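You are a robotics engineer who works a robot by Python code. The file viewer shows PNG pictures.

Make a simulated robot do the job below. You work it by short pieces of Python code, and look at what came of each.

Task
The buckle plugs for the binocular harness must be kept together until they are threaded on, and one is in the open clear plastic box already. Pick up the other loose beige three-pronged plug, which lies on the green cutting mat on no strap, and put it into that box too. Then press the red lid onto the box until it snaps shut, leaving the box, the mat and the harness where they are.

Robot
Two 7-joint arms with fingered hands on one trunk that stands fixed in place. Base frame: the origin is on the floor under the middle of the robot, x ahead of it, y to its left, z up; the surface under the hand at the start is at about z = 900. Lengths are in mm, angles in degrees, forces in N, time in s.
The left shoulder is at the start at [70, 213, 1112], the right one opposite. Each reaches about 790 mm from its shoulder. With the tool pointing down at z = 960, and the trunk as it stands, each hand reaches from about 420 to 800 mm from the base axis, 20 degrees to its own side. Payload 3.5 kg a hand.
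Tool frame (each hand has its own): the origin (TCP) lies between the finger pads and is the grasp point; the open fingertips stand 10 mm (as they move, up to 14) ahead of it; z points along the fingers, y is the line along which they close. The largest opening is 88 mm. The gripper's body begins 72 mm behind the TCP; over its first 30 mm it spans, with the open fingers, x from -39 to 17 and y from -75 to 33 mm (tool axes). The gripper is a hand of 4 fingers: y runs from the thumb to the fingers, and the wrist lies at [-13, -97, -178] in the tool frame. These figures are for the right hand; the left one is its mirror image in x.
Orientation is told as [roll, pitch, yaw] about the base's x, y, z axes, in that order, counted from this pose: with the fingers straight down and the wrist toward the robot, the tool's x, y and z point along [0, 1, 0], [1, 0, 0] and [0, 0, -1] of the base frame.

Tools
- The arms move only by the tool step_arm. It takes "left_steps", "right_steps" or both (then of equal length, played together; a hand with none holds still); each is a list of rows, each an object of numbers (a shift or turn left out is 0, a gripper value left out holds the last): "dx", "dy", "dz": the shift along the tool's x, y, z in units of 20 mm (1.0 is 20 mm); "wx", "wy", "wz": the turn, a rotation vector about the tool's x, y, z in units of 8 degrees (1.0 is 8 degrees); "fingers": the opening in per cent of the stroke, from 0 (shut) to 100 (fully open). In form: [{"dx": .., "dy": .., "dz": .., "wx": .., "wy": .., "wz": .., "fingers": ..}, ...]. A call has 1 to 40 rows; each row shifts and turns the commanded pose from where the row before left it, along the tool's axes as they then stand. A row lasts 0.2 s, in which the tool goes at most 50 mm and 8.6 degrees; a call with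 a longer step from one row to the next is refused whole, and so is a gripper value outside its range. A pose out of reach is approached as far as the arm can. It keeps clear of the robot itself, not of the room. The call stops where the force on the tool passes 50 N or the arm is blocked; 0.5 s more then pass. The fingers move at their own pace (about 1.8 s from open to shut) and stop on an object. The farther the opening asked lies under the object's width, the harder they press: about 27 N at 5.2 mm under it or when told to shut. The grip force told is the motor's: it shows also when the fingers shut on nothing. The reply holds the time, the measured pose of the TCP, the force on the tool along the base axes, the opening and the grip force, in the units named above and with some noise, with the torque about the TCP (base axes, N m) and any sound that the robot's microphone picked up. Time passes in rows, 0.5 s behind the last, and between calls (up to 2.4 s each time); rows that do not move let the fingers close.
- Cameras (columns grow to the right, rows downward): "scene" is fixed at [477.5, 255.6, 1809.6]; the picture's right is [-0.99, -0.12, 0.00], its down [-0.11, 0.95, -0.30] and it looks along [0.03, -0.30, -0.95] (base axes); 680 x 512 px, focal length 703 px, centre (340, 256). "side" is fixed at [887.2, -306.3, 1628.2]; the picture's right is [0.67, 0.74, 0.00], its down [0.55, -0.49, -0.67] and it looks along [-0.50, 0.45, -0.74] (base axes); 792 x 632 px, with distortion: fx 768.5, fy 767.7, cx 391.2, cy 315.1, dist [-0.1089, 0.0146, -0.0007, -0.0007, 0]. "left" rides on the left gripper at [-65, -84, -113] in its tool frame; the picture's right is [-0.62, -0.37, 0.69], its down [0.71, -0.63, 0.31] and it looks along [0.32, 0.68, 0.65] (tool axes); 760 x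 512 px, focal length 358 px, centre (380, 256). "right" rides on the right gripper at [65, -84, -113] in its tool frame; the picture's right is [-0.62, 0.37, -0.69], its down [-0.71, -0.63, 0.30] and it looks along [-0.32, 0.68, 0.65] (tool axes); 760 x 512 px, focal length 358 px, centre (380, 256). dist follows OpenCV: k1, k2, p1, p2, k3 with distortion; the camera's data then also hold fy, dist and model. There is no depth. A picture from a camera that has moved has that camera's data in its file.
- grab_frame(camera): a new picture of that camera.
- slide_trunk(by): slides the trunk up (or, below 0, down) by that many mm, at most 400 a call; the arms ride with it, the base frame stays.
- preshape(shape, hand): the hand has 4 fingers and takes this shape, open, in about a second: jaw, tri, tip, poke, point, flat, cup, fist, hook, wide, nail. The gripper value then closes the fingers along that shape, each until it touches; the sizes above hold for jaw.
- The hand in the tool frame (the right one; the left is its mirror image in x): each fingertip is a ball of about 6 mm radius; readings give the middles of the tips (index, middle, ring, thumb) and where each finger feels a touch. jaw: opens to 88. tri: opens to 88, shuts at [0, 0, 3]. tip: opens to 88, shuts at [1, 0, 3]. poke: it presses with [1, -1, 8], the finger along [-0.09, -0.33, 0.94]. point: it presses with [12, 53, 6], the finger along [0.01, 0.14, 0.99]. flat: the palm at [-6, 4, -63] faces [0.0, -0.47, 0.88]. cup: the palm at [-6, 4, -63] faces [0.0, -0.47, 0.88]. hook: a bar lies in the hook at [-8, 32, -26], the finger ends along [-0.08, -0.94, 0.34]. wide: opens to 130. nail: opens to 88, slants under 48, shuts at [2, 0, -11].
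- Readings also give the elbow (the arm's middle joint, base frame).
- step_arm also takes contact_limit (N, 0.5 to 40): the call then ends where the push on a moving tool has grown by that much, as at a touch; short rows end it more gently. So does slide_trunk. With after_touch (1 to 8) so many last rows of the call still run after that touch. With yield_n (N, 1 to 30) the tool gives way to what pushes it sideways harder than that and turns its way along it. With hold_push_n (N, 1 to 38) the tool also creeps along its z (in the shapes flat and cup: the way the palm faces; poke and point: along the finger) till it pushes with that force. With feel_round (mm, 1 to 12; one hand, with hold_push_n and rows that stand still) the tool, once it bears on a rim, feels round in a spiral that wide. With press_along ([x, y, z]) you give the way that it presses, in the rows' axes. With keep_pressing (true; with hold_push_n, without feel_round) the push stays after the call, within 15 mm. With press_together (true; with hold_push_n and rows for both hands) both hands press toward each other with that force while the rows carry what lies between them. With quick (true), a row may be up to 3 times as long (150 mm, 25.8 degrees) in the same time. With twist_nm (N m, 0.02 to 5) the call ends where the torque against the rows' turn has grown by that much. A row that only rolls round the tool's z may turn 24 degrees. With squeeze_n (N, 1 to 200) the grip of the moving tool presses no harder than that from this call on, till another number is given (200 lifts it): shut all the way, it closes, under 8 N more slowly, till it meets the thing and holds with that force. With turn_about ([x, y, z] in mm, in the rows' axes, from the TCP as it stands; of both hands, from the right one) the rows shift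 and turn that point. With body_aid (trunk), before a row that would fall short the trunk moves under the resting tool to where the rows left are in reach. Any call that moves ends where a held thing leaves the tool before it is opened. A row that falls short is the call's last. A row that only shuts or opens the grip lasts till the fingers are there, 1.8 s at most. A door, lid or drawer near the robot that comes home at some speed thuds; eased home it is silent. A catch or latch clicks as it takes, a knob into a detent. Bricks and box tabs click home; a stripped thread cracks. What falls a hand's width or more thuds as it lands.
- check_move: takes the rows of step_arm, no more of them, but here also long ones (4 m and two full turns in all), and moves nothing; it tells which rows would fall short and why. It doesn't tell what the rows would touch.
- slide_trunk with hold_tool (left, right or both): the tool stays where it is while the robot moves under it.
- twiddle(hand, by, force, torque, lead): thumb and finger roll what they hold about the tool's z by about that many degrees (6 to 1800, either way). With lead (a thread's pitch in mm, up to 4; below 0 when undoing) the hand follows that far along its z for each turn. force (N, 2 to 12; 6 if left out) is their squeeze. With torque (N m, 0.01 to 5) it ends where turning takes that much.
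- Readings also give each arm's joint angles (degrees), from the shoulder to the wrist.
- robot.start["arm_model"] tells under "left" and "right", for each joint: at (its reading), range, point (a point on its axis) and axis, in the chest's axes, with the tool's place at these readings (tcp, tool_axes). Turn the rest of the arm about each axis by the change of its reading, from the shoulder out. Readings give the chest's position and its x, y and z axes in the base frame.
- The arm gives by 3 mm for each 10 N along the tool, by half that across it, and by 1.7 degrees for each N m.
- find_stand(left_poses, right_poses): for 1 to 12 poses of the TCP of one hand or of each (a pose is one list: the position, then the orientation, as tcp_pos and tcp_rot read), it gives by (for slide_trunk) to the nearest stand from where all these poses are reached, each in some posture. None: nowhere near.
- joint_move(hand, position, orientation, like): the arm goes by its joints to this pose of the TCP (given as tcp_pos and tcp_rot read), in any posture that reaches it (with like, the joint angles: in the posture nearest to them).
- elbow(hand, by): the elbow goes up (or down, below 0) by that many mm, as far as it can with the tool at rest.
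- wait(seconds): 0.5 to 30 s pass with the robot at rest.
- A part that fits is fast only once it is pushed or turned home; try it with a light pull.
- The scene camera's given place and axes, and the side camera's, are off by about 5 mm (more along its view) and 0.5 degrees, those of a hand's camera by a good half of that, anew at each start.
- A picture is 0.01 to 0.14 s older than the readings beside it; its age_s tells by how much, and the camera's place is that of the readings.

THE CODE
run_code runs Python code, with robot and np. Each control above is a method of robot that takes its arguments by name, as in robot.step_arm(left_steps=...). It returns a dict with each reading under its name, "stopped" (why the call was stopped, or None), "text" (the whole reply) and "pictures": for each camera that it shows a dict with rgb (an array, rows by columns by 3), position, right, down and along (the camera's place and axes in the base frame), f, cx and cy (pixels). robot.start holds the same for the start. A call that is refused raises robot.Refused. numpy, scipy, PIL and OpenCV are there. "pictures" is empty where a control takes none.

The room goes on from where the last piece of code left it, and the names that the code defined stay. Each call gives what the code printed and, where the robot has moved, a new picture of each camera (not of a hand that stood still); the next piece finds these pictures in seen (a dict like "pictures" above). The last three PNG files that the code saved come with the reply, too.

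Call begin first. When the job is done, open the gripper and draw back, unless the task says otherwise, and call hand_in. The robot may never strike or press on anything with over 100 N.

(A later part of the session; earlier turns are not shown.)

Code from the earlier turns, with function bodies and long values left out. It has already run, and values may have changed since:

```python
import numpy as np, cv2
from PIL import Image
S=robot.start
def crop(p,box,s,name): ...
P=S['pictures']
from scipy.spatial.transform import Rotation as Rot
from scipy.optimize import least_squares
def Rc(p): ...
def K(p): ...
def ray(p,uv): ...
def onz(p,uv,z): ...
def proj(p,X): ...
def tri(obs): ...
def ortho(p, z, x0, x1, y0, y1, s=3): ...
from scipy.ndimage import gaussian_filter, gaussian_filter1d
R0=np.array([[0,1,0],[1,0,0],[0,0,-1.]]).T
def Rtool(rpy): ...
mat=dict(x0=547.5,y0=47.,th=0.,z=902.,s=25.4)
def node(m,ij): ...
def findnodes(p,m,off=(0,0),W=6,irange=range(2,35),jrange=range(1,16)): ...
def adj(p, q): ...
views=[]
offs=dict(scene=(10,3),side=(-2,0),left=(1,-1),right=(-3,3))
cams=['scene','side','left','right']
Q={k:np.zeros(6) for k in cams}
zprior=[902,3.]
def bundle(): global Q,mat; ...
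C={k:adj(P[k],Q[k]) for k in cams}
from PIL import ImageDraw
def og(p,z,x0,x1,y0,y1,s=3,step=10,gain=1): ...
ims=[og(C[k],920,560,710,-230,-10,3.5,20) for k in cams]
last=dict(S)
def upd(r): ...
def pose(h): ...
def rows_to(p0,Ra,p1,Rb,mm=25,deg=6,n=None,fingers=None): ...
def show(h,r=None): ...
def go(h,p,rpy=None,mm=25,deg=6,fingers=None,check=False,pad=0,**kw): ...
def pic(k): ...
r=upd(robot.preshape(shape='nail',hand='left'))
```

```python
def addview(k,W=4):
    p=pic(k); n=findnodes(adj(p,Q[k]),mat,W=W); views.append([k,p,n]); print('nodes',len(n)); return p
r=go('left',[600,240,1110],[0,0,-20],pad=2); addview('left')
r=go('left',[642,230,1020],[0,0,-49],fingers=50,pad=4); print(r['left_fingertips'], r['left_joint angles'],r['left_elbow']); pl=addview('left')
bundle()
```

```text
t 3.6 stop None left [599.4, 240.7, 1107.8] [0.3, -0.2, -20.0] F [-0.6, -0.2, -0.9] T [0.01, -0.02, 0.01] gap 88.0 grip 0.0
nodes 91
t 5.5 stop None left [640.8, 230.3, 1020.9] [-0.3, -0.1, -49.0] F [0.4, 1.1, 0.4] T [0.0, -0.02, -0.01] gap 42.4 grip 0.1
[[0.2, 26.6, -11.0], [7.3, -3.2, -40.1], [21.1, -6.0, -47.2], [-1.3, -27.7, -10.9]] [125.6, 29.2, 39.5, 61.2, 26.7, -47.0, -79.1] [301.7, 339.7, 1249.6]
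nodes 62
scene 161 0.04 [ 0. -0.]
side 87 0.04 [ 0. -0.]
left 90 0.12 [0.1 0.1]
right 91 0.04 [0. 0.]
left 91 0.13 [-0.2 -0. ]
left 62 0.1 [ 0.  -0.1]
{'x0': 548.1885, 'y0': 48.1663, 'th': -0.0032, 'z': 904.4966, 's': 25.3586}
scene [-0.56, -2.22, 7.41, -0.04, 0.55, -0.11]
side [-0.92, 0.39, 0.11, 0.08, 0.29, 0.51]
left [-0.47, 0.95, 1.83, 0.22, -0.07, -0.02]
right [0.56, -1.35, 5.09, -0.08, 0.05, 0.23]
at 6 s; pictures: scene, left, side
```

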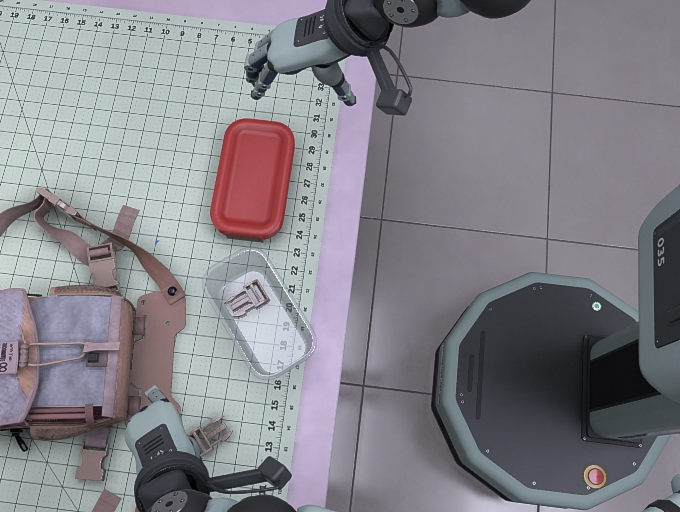

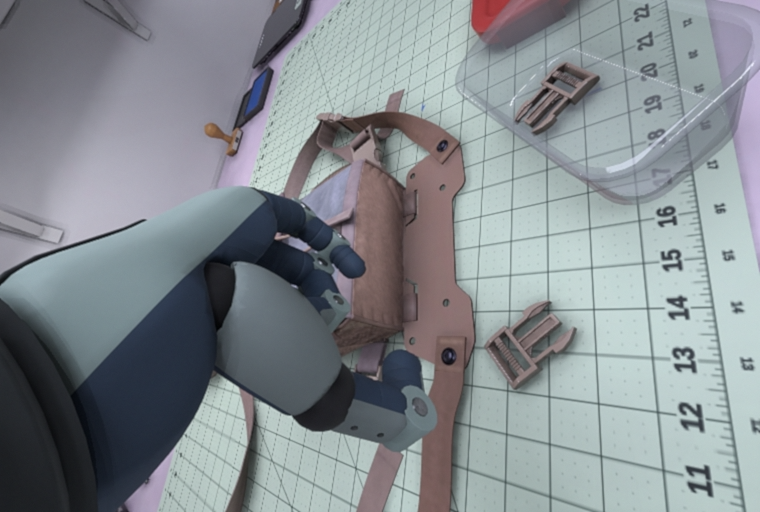

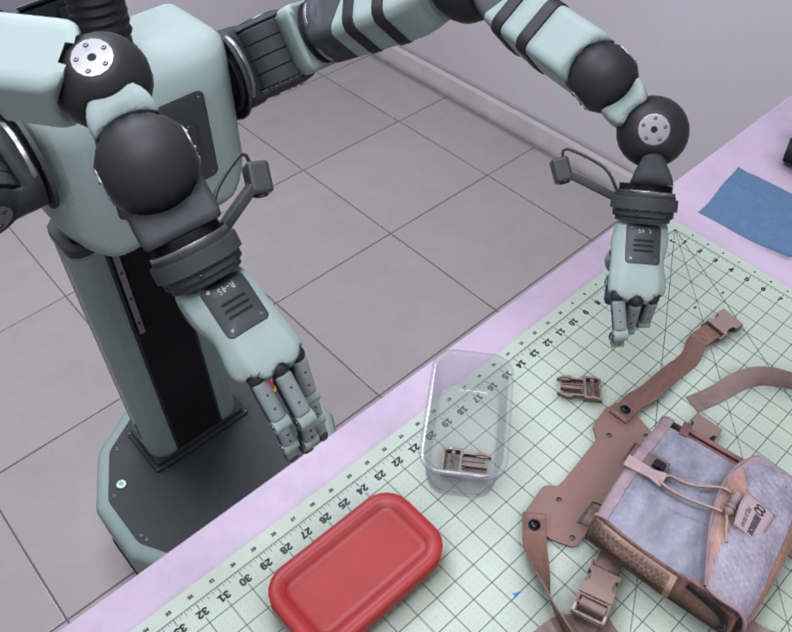

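```python
C={k:adj(P[k],Q[k]) for k in cams}; L1=adj(pl,Q['left'])
Image.fromarray(np.hstack([og(c,911,590,680,180,270,6) for c in [C['scene'],C['side'],L1]])).save('a.png')
crop(pl,(440,0,760,220),4,'b.png')
crop(pl,(460,280,600,410),7,'c.png')
```

```text
at 6 s; pictures: a.png, b.png, c.png
```

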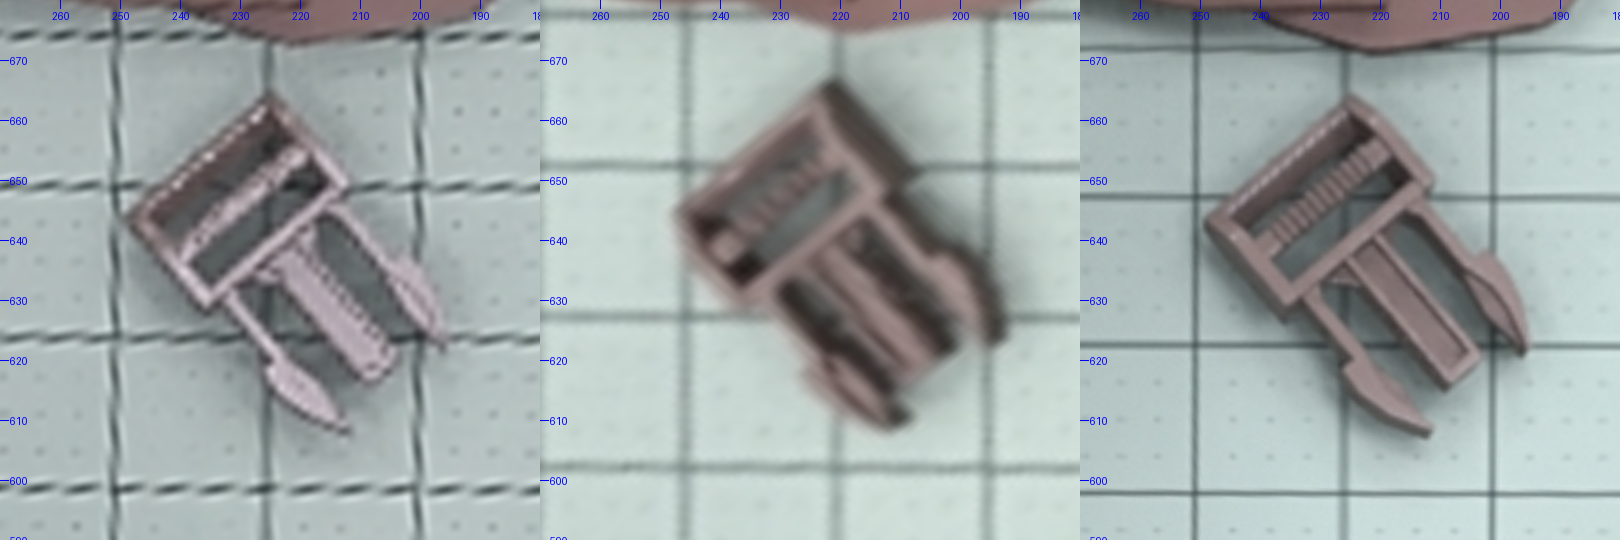

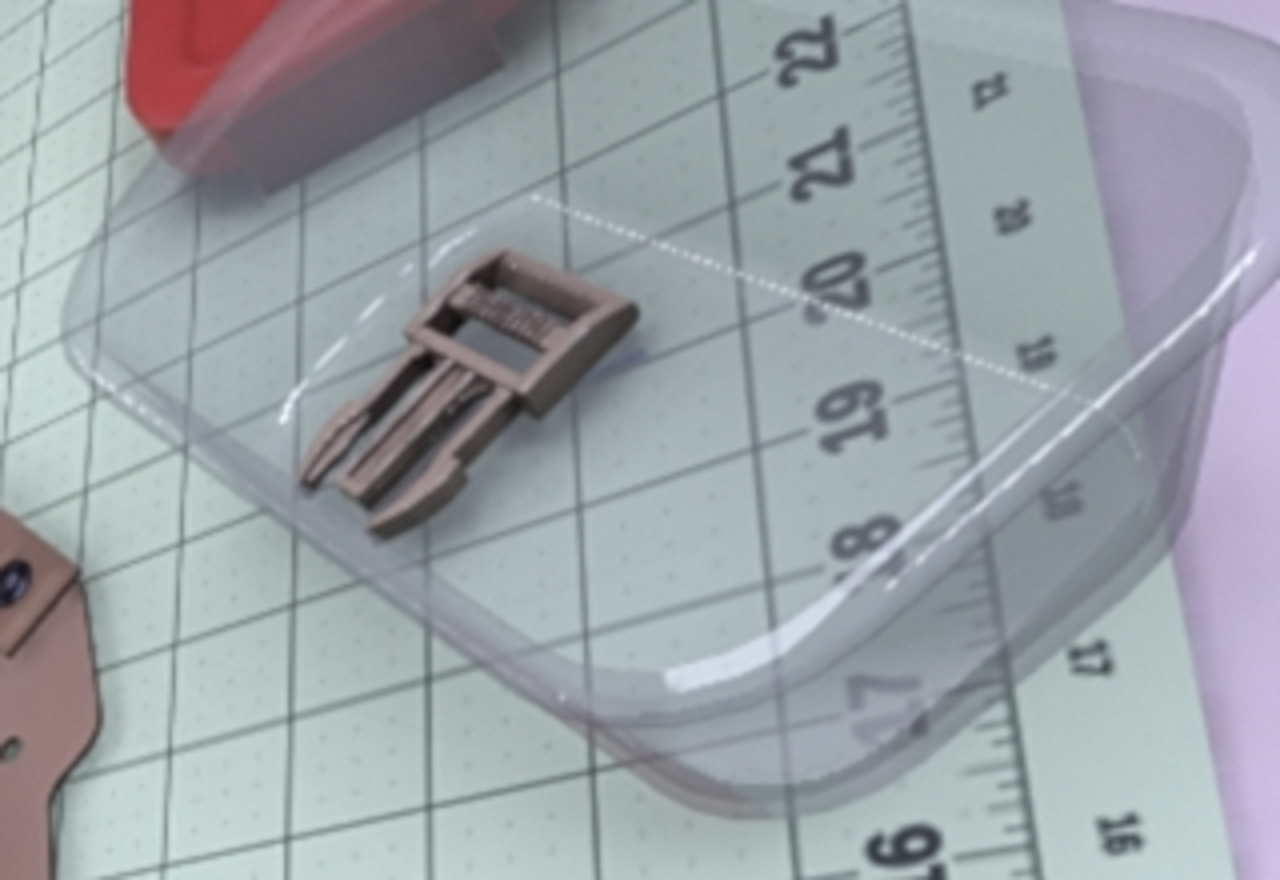

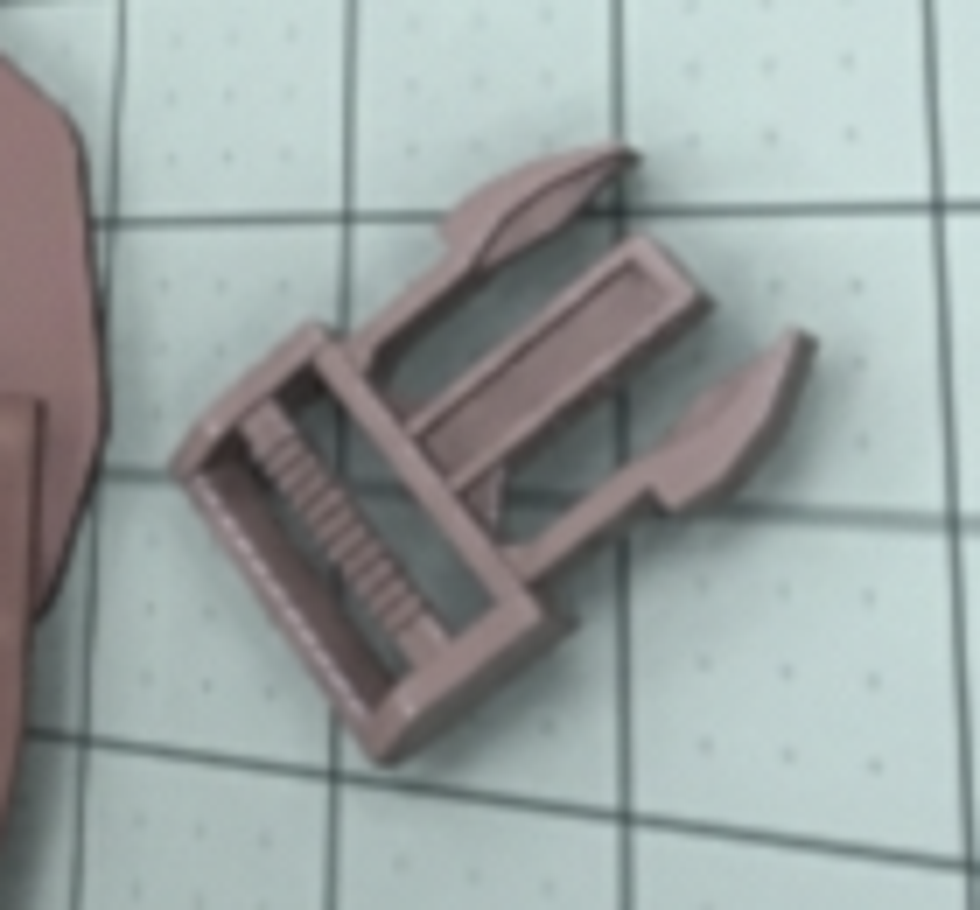

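```python
r=go('left',[644.5,228.6,960],[0,0,-48.7],mm=15,pad=3); addview('left')
r=go('left',[644.5,228.6,918],[0,0,-48.7],mm=10,pad=3,contact_limit=4); pl=addview('left')
bundle()
def tips(h):
    p,R=pose(h); return p+np.array(last[h+'_fingertips'])@R.T
print(tips('left'))
L1=adj(pl,Q['left'])
Image.fromarray(og(L1,911,590,690,180,270,7)).save('a.png')
```

```text
t 7.2 stop None left [645.0, 226.6, 961.7] [-0.2, -0.1, -49.0] F [-0.7, -0.5, 0.4] T [0.03, 0.0, -0.01] gap 42.9 grip 0.1
nodes 41
t 9.7 stop None left [645.4, 229.5, 918.5] [0.3, 0.2, -48.4] F [0.0, -0.3, 0.2] T [-0.03, -0.02, -0.03] gap 42.9 grip 0.1
nodes 25
scene 161 0.04 [ 0. -0.]
side 87 0.04 [ 0. -0.]
left 90 0.16 [0.1 0.1]
right 91 0.04 [0. 0.]
left 91 0.23 [-0.2 -0.1]
left 62 0.15 [ 0.1 -0. ]
left 41 0.65 [0.1 0.2]
left 25 0.38 [-0.  -0.1]
{'x0': 548.2125, 'y0': 48.0228, 'th': -0.0029, 'z': 904.3548, 's': 25.4222}
scene [-0.38, -2.37, 5.34, -0.03, 0.54, -0.13]
side [-1.02, 0.35, -1.93, 0.08, 0.28, 0.49]
left [-0.73, 1.57, 1.56, 0.27, -0.09, -0.02]
right [1.14, -1.22, 4.68, -0.07, 0.07, 0.22]
[[663.5 208.6 928.9]
 [648.3 236.8 958. ]
 [657.1 247.7 965.8]
 [626.  249.3 929.5]]
at 10 s; pictures: scene, left, side, a.png
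```

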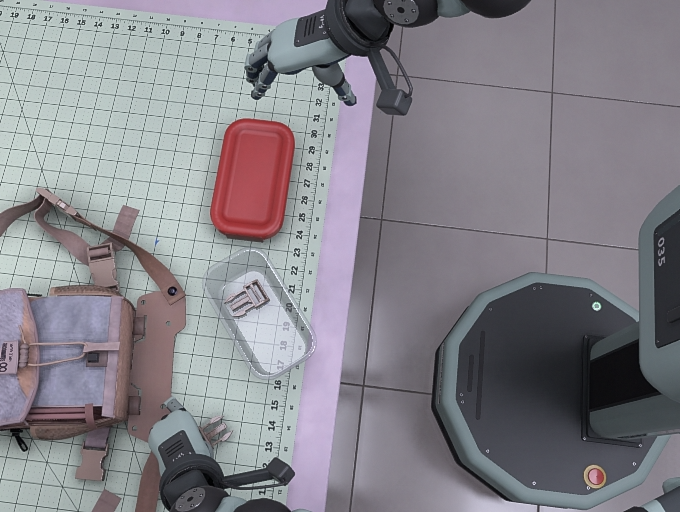

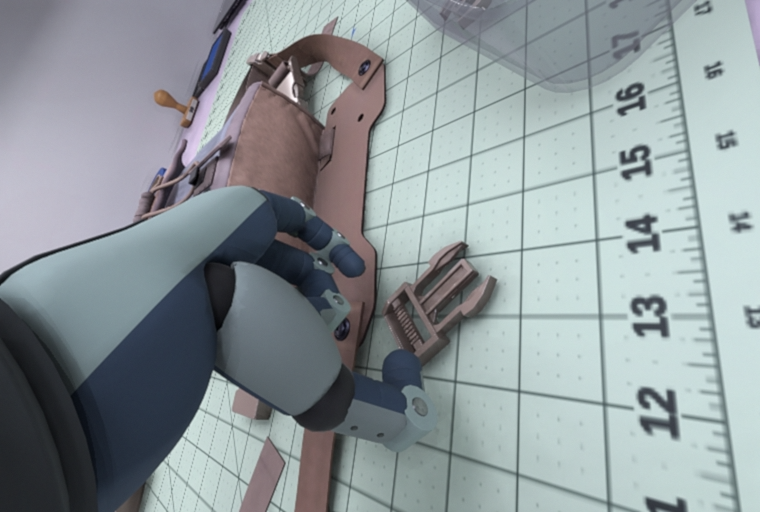

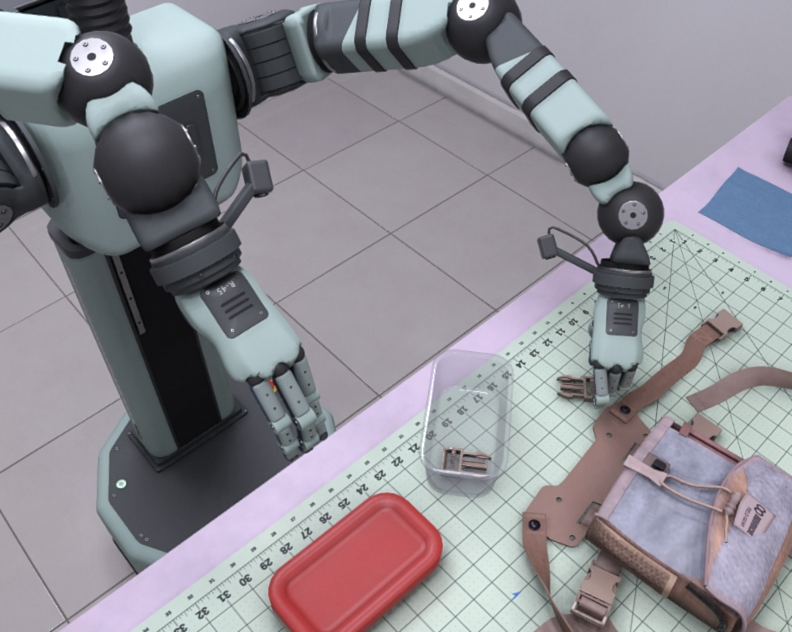

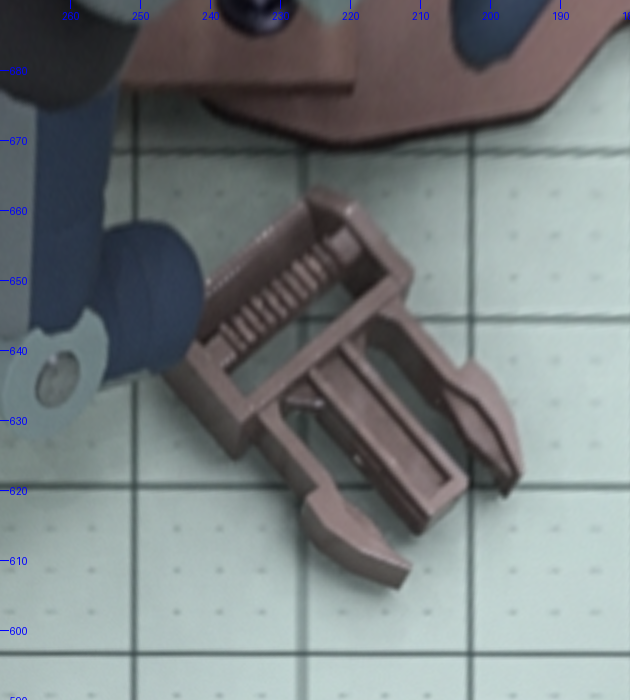

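```python
r=go('left',[644.3,228.6,906],[0,0,-48.7],mm=4,contact_limit=3)
r=go('left',[644.3,228.6,892],[0,0,-48.7],mm=1.5,contact_limit=2.5)
print(r['text']); print(tips('left'))
```

```text
t 10.9 stop None left [643.2, 228.5, 904.9] [0.3, 0.2, -48.5] F [1.1, -0.1, -0.9] T [-0.02, -0.01, -0.02] gap 42.9 grip 0.1
t 13.1 stop stopped in row 8 (left hand): the force on the tool changed by as much as was asked; the commanded pose now lies on the row's line, as far along as the tool got left [644.2, 228.7, 897.5] [-0.1, -0.2, -49.0] F [0.1, 0.1, 0.6] T [0.01, 0.03, 0.01] gap 43.9 grip 0.0
   > left_touch: [-, -, -, [3.2, -24.5, -4.2]]
t: 13.1
left_tcp_pos: [644.2, 228.7, 897.5]
left_tcp_rot: [-0.1, -0.2, -49.0]
left_force: [0.1, 0.1, 0.6]
left_wrist_torque: [0.01, 0.03, 0.01]
left_finger_gap: 43.9
left_grip_force: 0.0
left_shape: nail
left_fingertips: [[-0.3, 27.6, -10.5], [7.2, -3.7, -39.5], [21.1, -6.0, -47.2], [0.0, -29.3, -11.5]]
left_touch: [-, -, -, [3.2, -24.5, -4.2]]
left_joint angles: [111.1, 32.6, 43.2, 63.9, 20.8, -34.7, -83.1]
left_elbow: [319.3, 357.5, 1185.6]
right_tcp_pos: [554.8, -130.3, 1136.0]
right_tcp_rot: [-0.1, 0.1, 0.0]
right_force: [-0.4, -0.5, 0.1]
right_wrist_torque: [0.01, 0.03, 0.0]
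right_finger_gap: 87.7
right_grip_force: 0.1
right_shape: jaw
right_fingertips: [[5.0, 48.6, 1.7], [-9.0, 50.1, 2.3], [-22.9, 50.0, 0.0], [0.2, -48.9, 1.0]]
right_joint angles: [154.5, 15.2, 41.7, 91.2, 49.0, -25.7, -16.0]
right_elbow: [216.5, -273.4, 1364.4]
left joints allow a turn about the tool's z of: [30.0, -110.0]
trunk travel left (down, up): [-676.0, 164.0]
chest position: [3.9, 0.8, 1112.9]
chest axes: [[1.0, 0.0, -0.0036], [0.0, 1.0, -0.0006], [0.0036, 0.0006, 1.0]]
stopped in row 8 (left hand): the force on the tool changed by as much as was asked; the commanded pose now lies on the row's line, as far along as the tool got
[[662.1 207.7 908.1]
 [647.2 236.4 937. ]
 [656.1 247.2 944.6]
 [625.  250.9 908.9]]
at 13 s; pictures: scene, left, side
```

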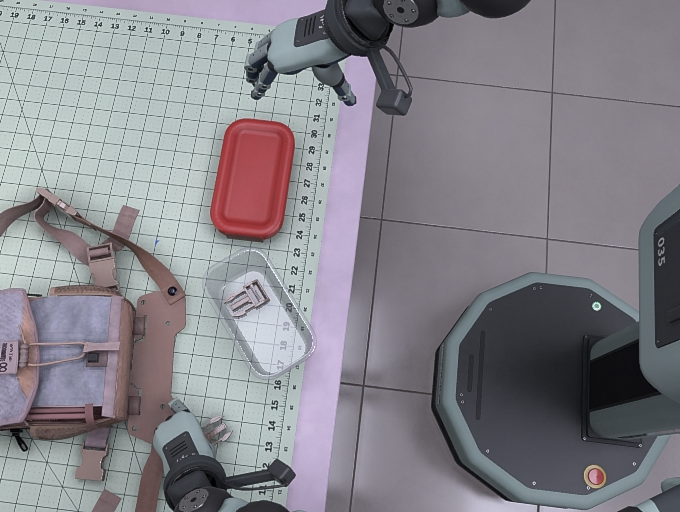

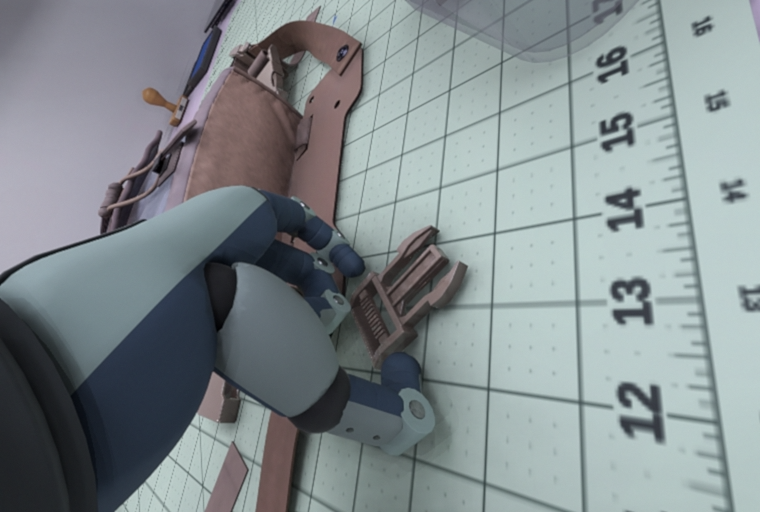

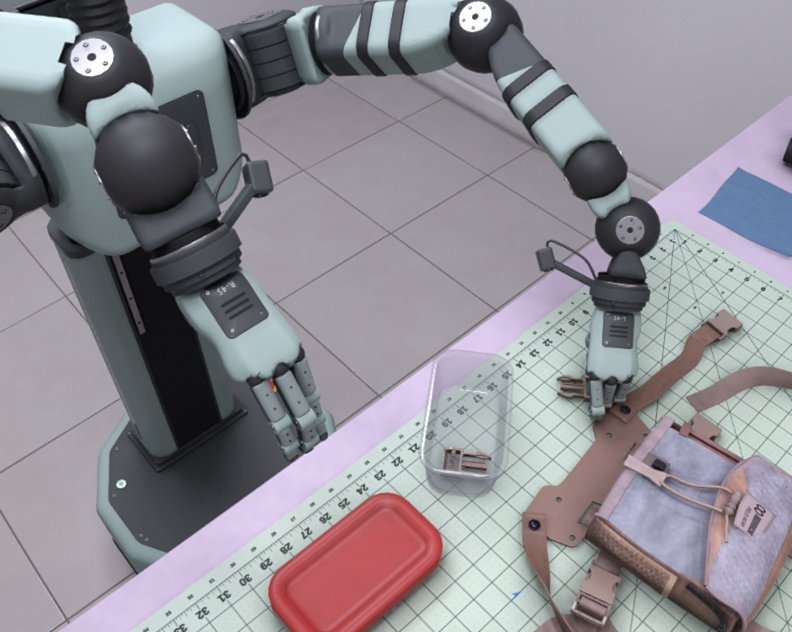

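```python
r=upd(robot.step_arm(left_steps=[{'fingers':0}]+[{'dz':0}]*5,squeeze_n=6,hold_push_n=2)); show('left',r); print(r['left_fingertips'])
crop(seen['left'],(280,180,520,460),4,'a.png')
crop({'rgb':pic('left')['rgb']},(280,180,520,460),4,'a.png')
```

```text
t 15.4 stop None left [643.9, 228.5, 897.1] [-0.3, -0.3, -49.0] F [-0.9, -0.6, 1.5] T [-0.04, -0.02, 0.0] gap 27.8 grip 6.1
   > left_touch: [[-3.1, 15.7, -7.9], -, -, [-0.6, -17.5, -10.0]]
[[-2.4, 19.5, -9.5], [6.9, -1.8, -48.6], [21.5, -5.1, -54.2], [-1.4, -21.7, -11.8]]
at 15 s; pictures: scene, left, side, a.png
```

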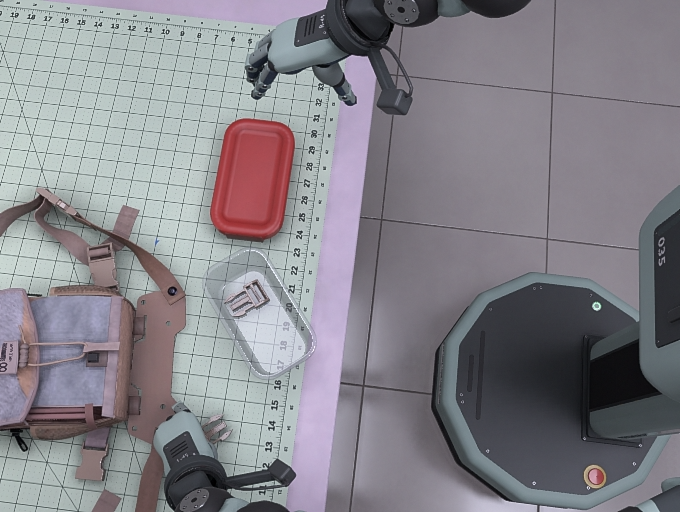

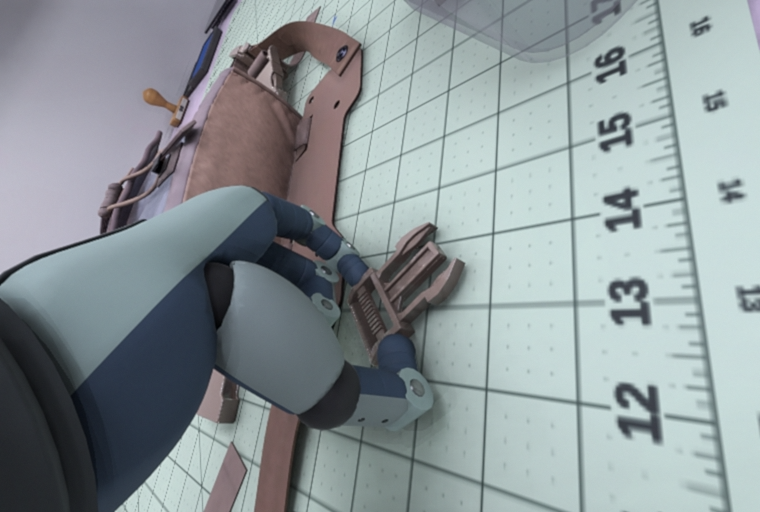

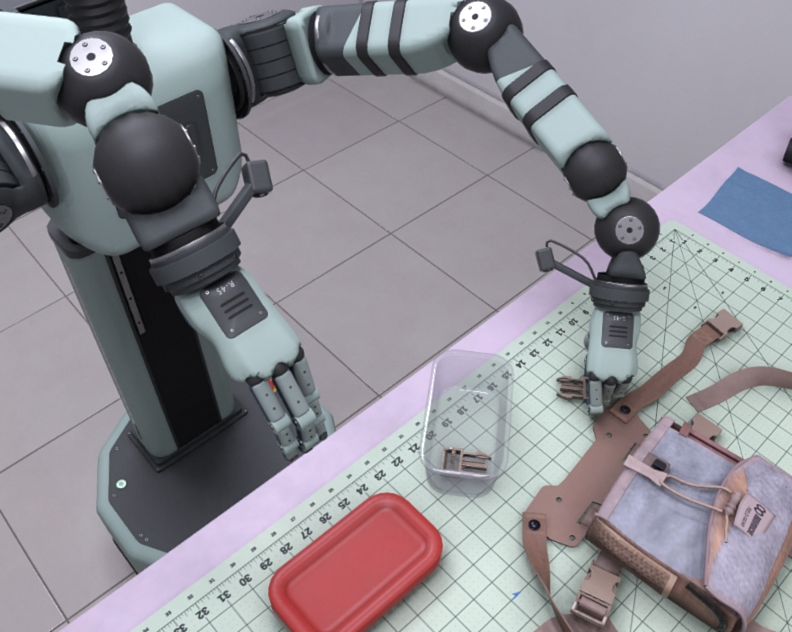

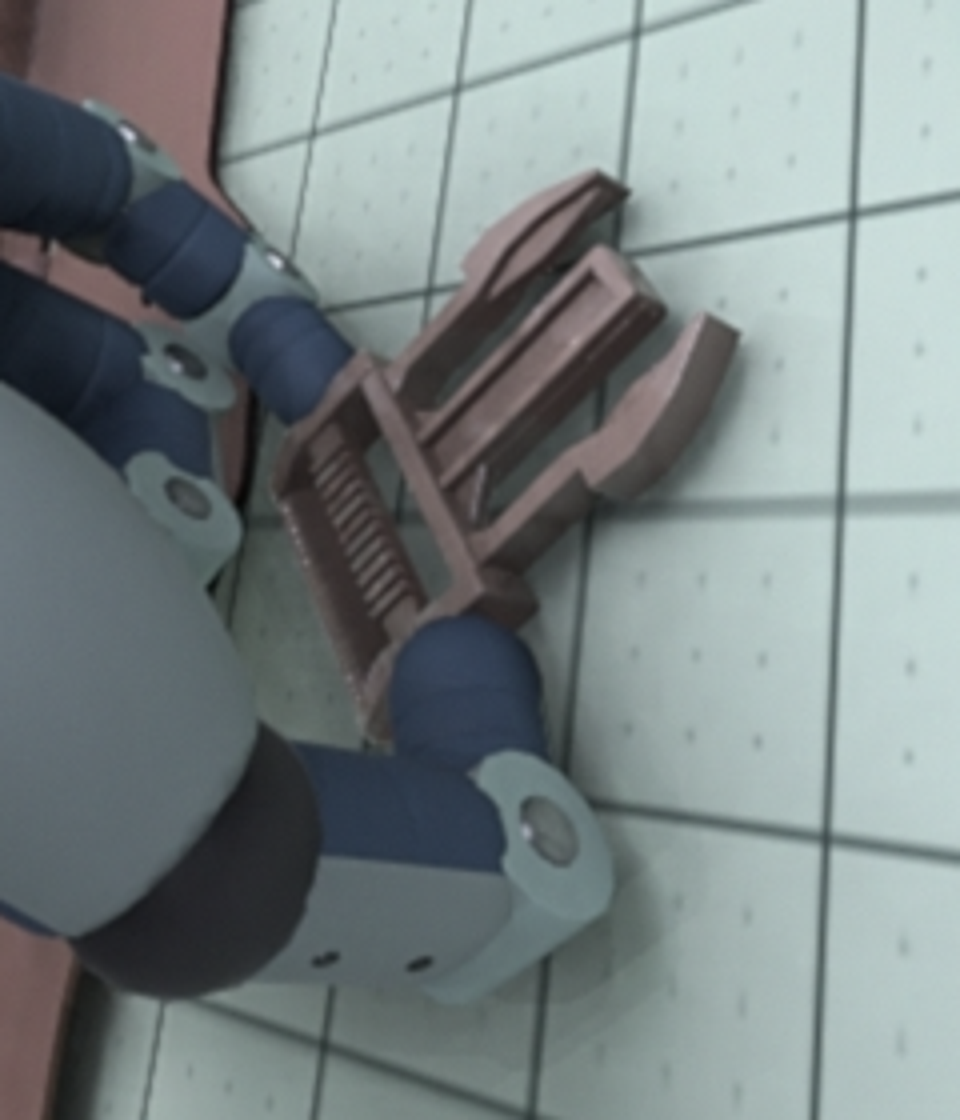

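```python
p,R=pose('left')
r=go('left',p+[0,0,25],[0,0,-48.7],mm=6,pad=2); print(r['left_fingertips'])
zprior=[902.2,0.7]; bundle()
C={k:adj(P[k],Q[k]) for k in cams}
VL=[adj(v[1],Q['left']) for v in views if v[0]=='left']
def rrect(cx,cy,th,L,W,rad,z,n=12,m=14):
    pts=[];nr=[]
    cs=[(1,1),(-1,1),(-1,-1),(1,-1)]
    for q,(sx,sy) in enumerate(cs):
        c=np.array([sx*(L/2-rad),sy*(W/2-rad)])
        for a in np.linspace(q*np.pi/2,(q+1)*np.pi/2,n):
            d=np.array([np.cos(a),np.sin(a)]); pts.append(c+rad*d); nr.append(d)
        sx2,sy2=cs[(q+1)%4]; c2=np.array([sx2*(L/2-rad),sy2*(W/2-rad)])
        for t in np.linspace(0,1,m+2)[1:-1]: pts.append(c+(c2-c)*t+rad*d); nr.append(d)
    t=np.radians(th); M=np.array([[np.cos(t),-np.sin(t)],[np.sin(t),np.cos(t)]])
    pts=np.array(pts)@M.T+[cx,cy]
    return np.c_[pts,np.full(len(pts),z)],np.c_[np.array(nr)@M.T,np.zeros(len(pts))]
def aligned(p,z,cx,cy,th,L=200,W=130,s=4,gain=1.8):
    # picture right = along th
    t=np.radians(th); a=np.array([np.cos(t),np.sin(t)]); b=np.array([-np.sin(t),np.cos(t)])
    u=(np.arange(L*s)+.5)/s-L/2; v=W/2-(np.arange(W*s)+.5)/s; U,V=np.meshgrid(u,v)
    XY=np.array([cx,cy])+U.ravel()[:,None]*a+V.ravel()[:,None]*b
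    uv=proj(p,np.c_[XY,np.full(len(XY),z)]).astype(np.float32)
    im=cv2.remap(p['rgb'],uv[:,0].reshape(U.shape),uv[:,1].reshape(U.shape),cv2.INTER_CUBIC).astype(float)
    im=np.clip((im-np.median(im[im.sum(2)>0]))*gain+150,0,255) if gain!=1 else im
    im=Image.fromarray(im.astype(np.uint8)); d=ImageDraw.Draw(im)
    for x in range(-int(L/20)*10,int(L/2),10):
        d.line([((x+L/2)*s,0),((x+L/2)*s,8)],fill='blue'); d.text(((x+L/2)*s-6,10),str(x),fill='blue')
    for y in range(-int(W/20)*10,int(W/2),10):
        d.line([(0,(W/2-y)*s),(8,(W/2-y)*s)],fill='blue'); d.text((10,(W/2-y)*s-5),str(y),fill='blue')
    return np.array(im)
def grid(ims,nc):
    while len(ims)%nc: ims=ims+[ims[0]*0]
    return Image.fromarray(np.vstack([np.hstack(ims[i:i+nc]) for i in range(0,len(ims),nc)]))
grid([aligned(c,960,591,72,-51) for c in [C['scene'],C['side'],C['right'],VL[0],VL[1],VL[2]]],2).save('a.png')
```

```text
t 16.9 stop None left [643.9, 228.9, 921.3] [0.1, 0.2, -48.3] F [-0.4, 1.1, -0.2] T [0.01, -0.04, 0.02] gap 27.3 grip 6.0
   > left_touch: [[-0.4, 16.0, -10.0], -, -, [-1.6, -16.8, -9.9]]
[[-2.4, 19.5, -9.5], [6.9, -1.8, -48.6], [20.6, -3.4, -55.1], [-1.4, -21.7, -11.8]]
scene 161 0.04 [ 0. -0.]
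side 87 0.03 [ 0. -0.]
left 90 0.16 [0.1 0.1]
right 91 0.04 [0. 0.]
left 91 0.23 [-0.2 -0.1]
left 62 0.15 [ 0.1 -0. ]
left 41 0.64 [0.  0.2]
left 25 0.38 [-0.  -0.1]
{'x0': 548.2027, 'y0': 48.0212, 'th': -0.0028, 'z': 902.555, 's': 25.4269}
scene [-0.39, -2.02, 6.81, -0.04, 0.54, -0.14]
side [-0.95, 1.25, -0.89, 0.06, 0.28, 0.49]
left [0.52, 2.14, 2.68, 0.27, -0.1, -0.02]
right [0.18, -0.76, 5.8, -0.08, 0.04, 0.21]
at 17 s; pictures: scene, left, side, a.png
```

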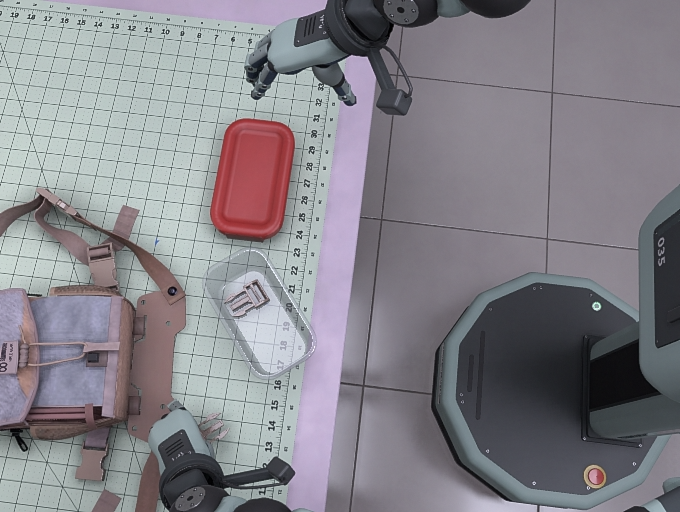

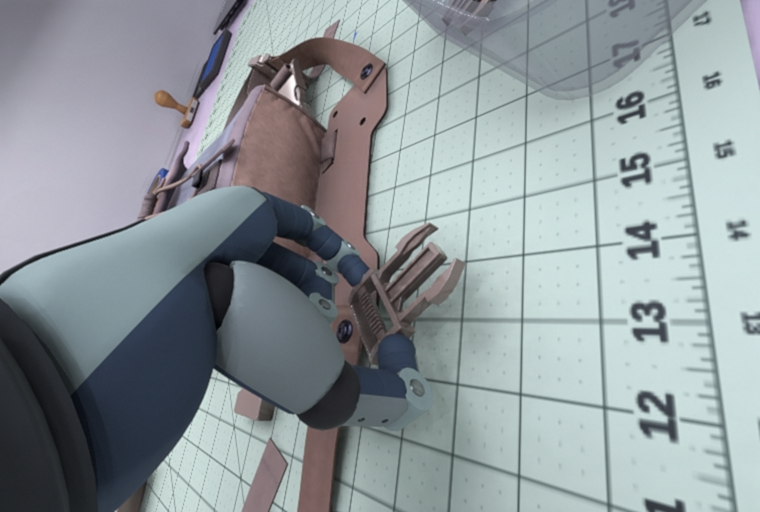

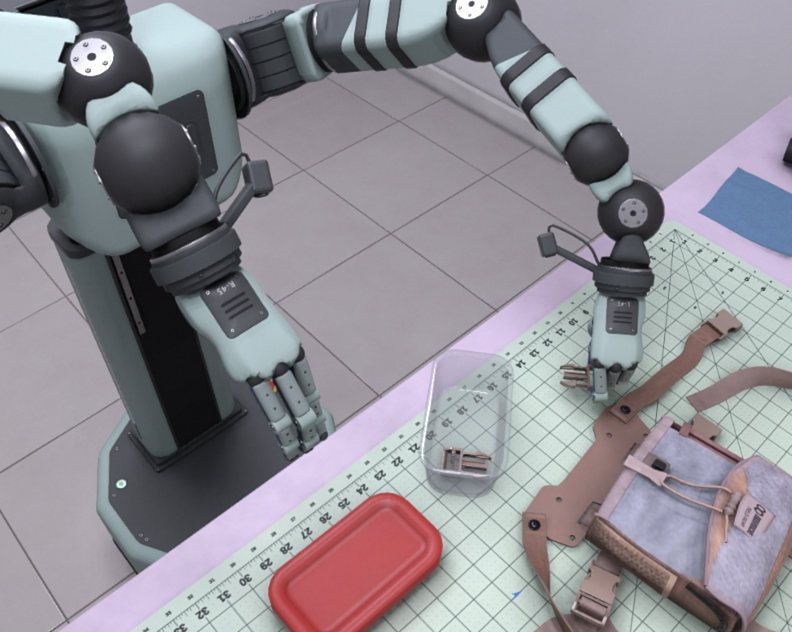

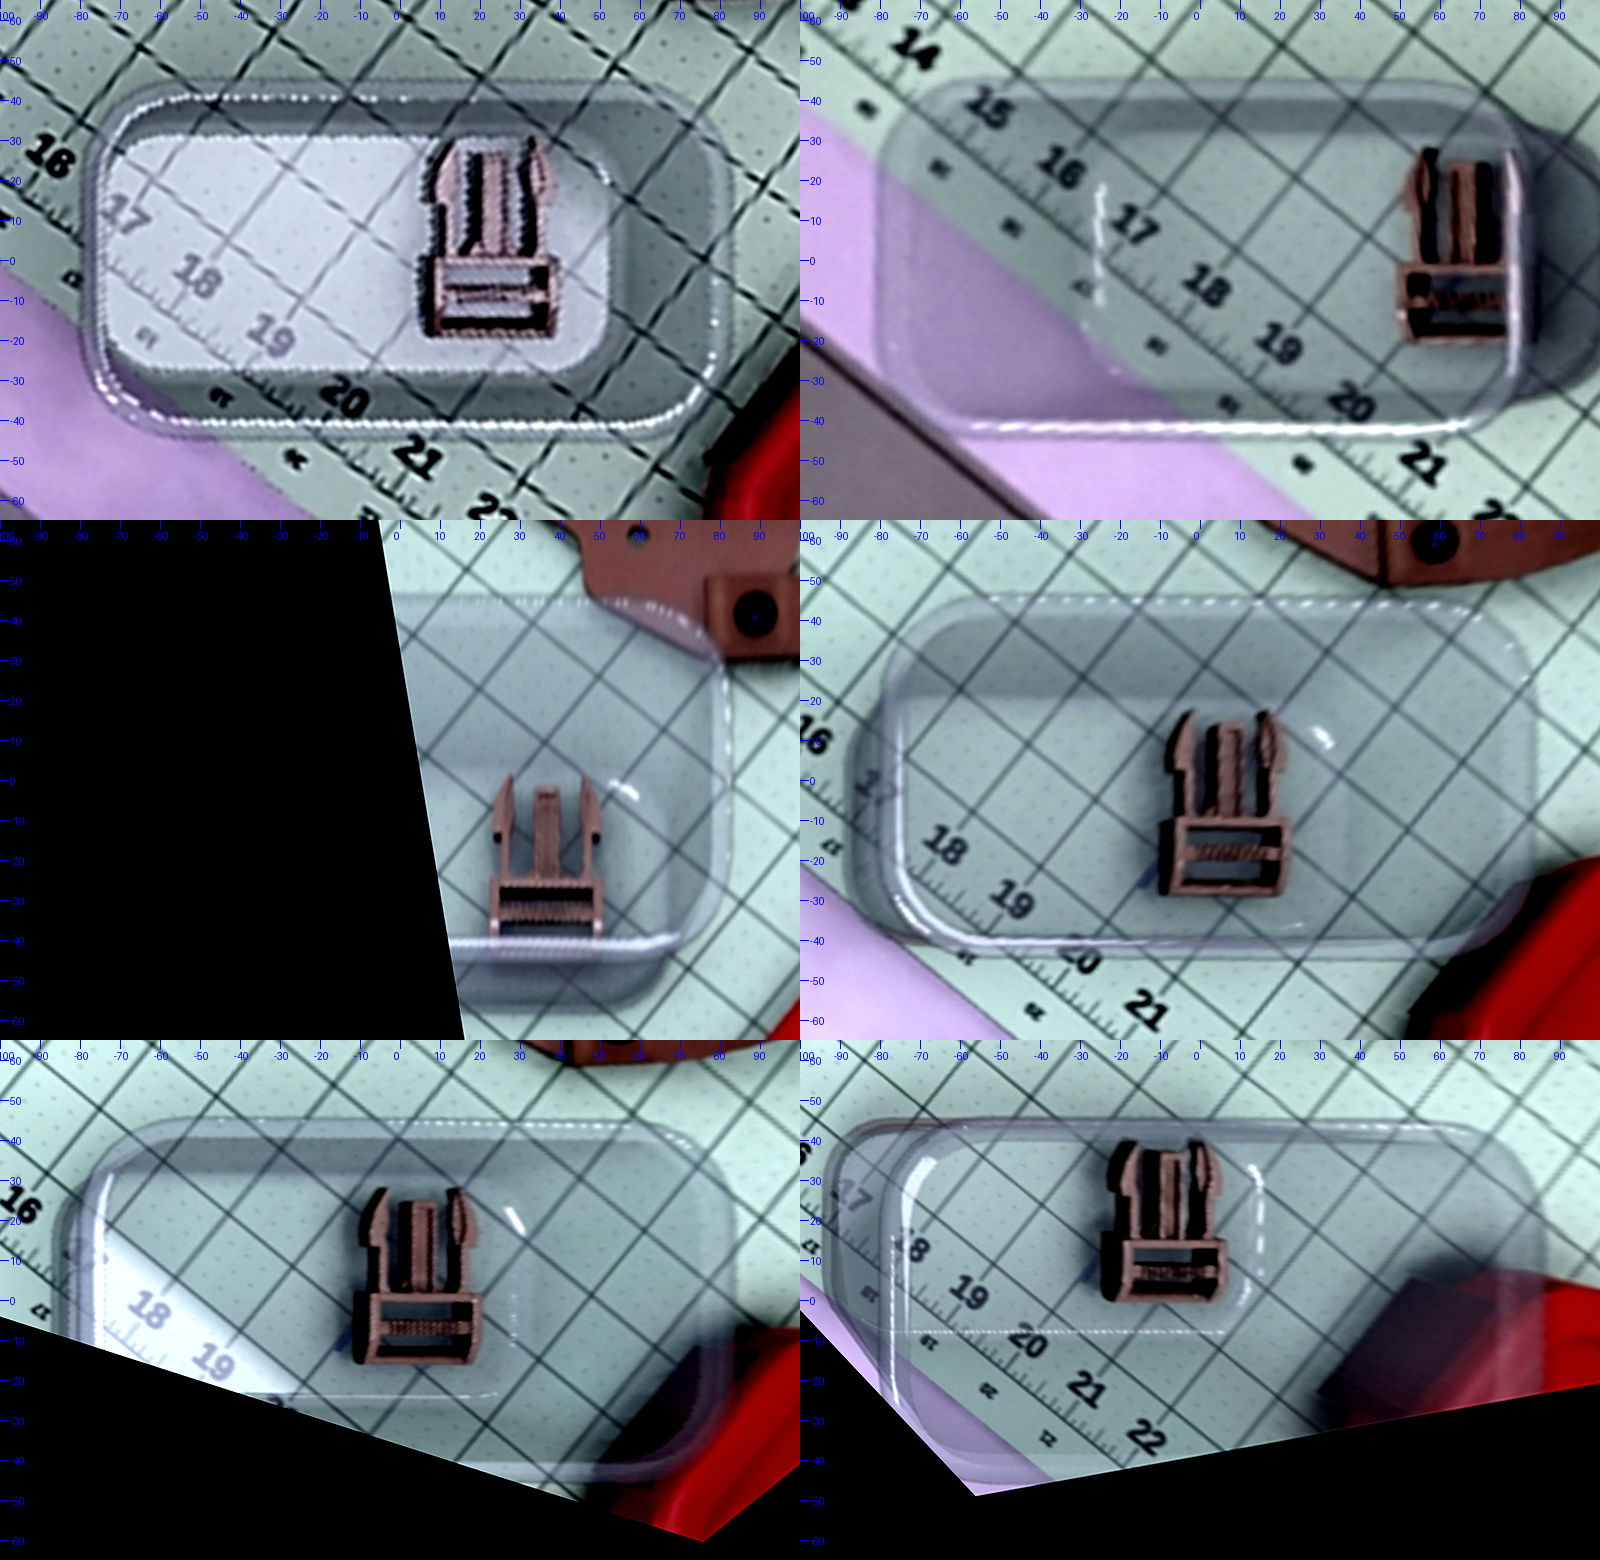

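```python
BC=np.array([592.1,71.4]); BT=-51.
def buv(u,v,z,c=None,th=None):
    c=BC if c is None else c; t=np.radians(BT if th is None else th)
    return np.array([c[0]+u*np.cos(t)-v*np.sin(t),c[1]+u*np.sin(t)+v*np.cos(t),z])
r=go('left',[644,229,995],[0,0,-49],mm=10)
r=go('left',buv(-15,8,990),[0,0,-51],mm=12,pad=3)
def toolplane(c,h,axis,val,ra,rb,s=5):
    p,R=pose(h); a=np.arange(ra[0],ra[1],1/s); b=np.arange(rb[0],rb[1],1/s); A,B=np.meshgrid(a,b)
    V=np.full(A.size,val)
    T=np.c_[A.ravel(),V,B.ravel()] if axis=='y' else np.c_[V,A.ravel(),B.ravel()]
    uv=proj(c,p+T@R.T).astype(np.float32)
    im=Image.fromarray(cv2.remap(c['rgb'],uv[:,0].reshape(A.shape),uv[:,1].reshape(A.shape),cv2.INTER_CUBIC)); d=ImageDraw.Draw(im)
    for x in range(ra[0],ra[1],10): d.line([((x-ra[0])*s,0),((x-ra[0])*s,im.height)],fill=(0,0,255) if x else (255,0,0),width=1); d.text(((x-ra[0])*s+2,2),str(x),fill='yellow')
    for z in range(rb[0],rb[1],10): d.line([(0,(z-rb[0])*s),(10,(z-rb[0])*s)],fill='blue'); d.text((12,(z-rb[0])*s-5),str(z),fill='yellow')
    return np.array(im)
cs=adj(pic('side'),Q['side']); cr=adj(pic('right'),Q['right']); cl=adj(pic('left'),Q['left'])
grid([toolplane(cs,'left','y',25,(-60,70),(-120,30)),toolplane(cl,'left','x',-3,(-70,60),(-120,30))],2).save('a.png')
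```

```text
t 19.0 stop None left [643.5, 227.7, 994.2] [0.1, 0.1, -48.9] F [-0.2, 0.3, -0.5] T [-0.01, -0.02, 0.0] gap 27.3 grip 6.0
   > left_touch: [[-1.5, 16.1, -10.3], -, -, [-0.7, -16.9, -10.2]]
t 23.1 stop None left [589.4, 89.3, 990.1] [-0.4, -0.1, -51.4] F [-0.4, 0.2, 0.5] T [-0.03, 0.0, 0.03] gap 27.4 grip 5.7
   > left_touch: [[0.3, 15.1, -9.0], -, -, [-1.0, -17.3, -11.2]]
at 23 s; pictures: scene, left, side, a.png
```

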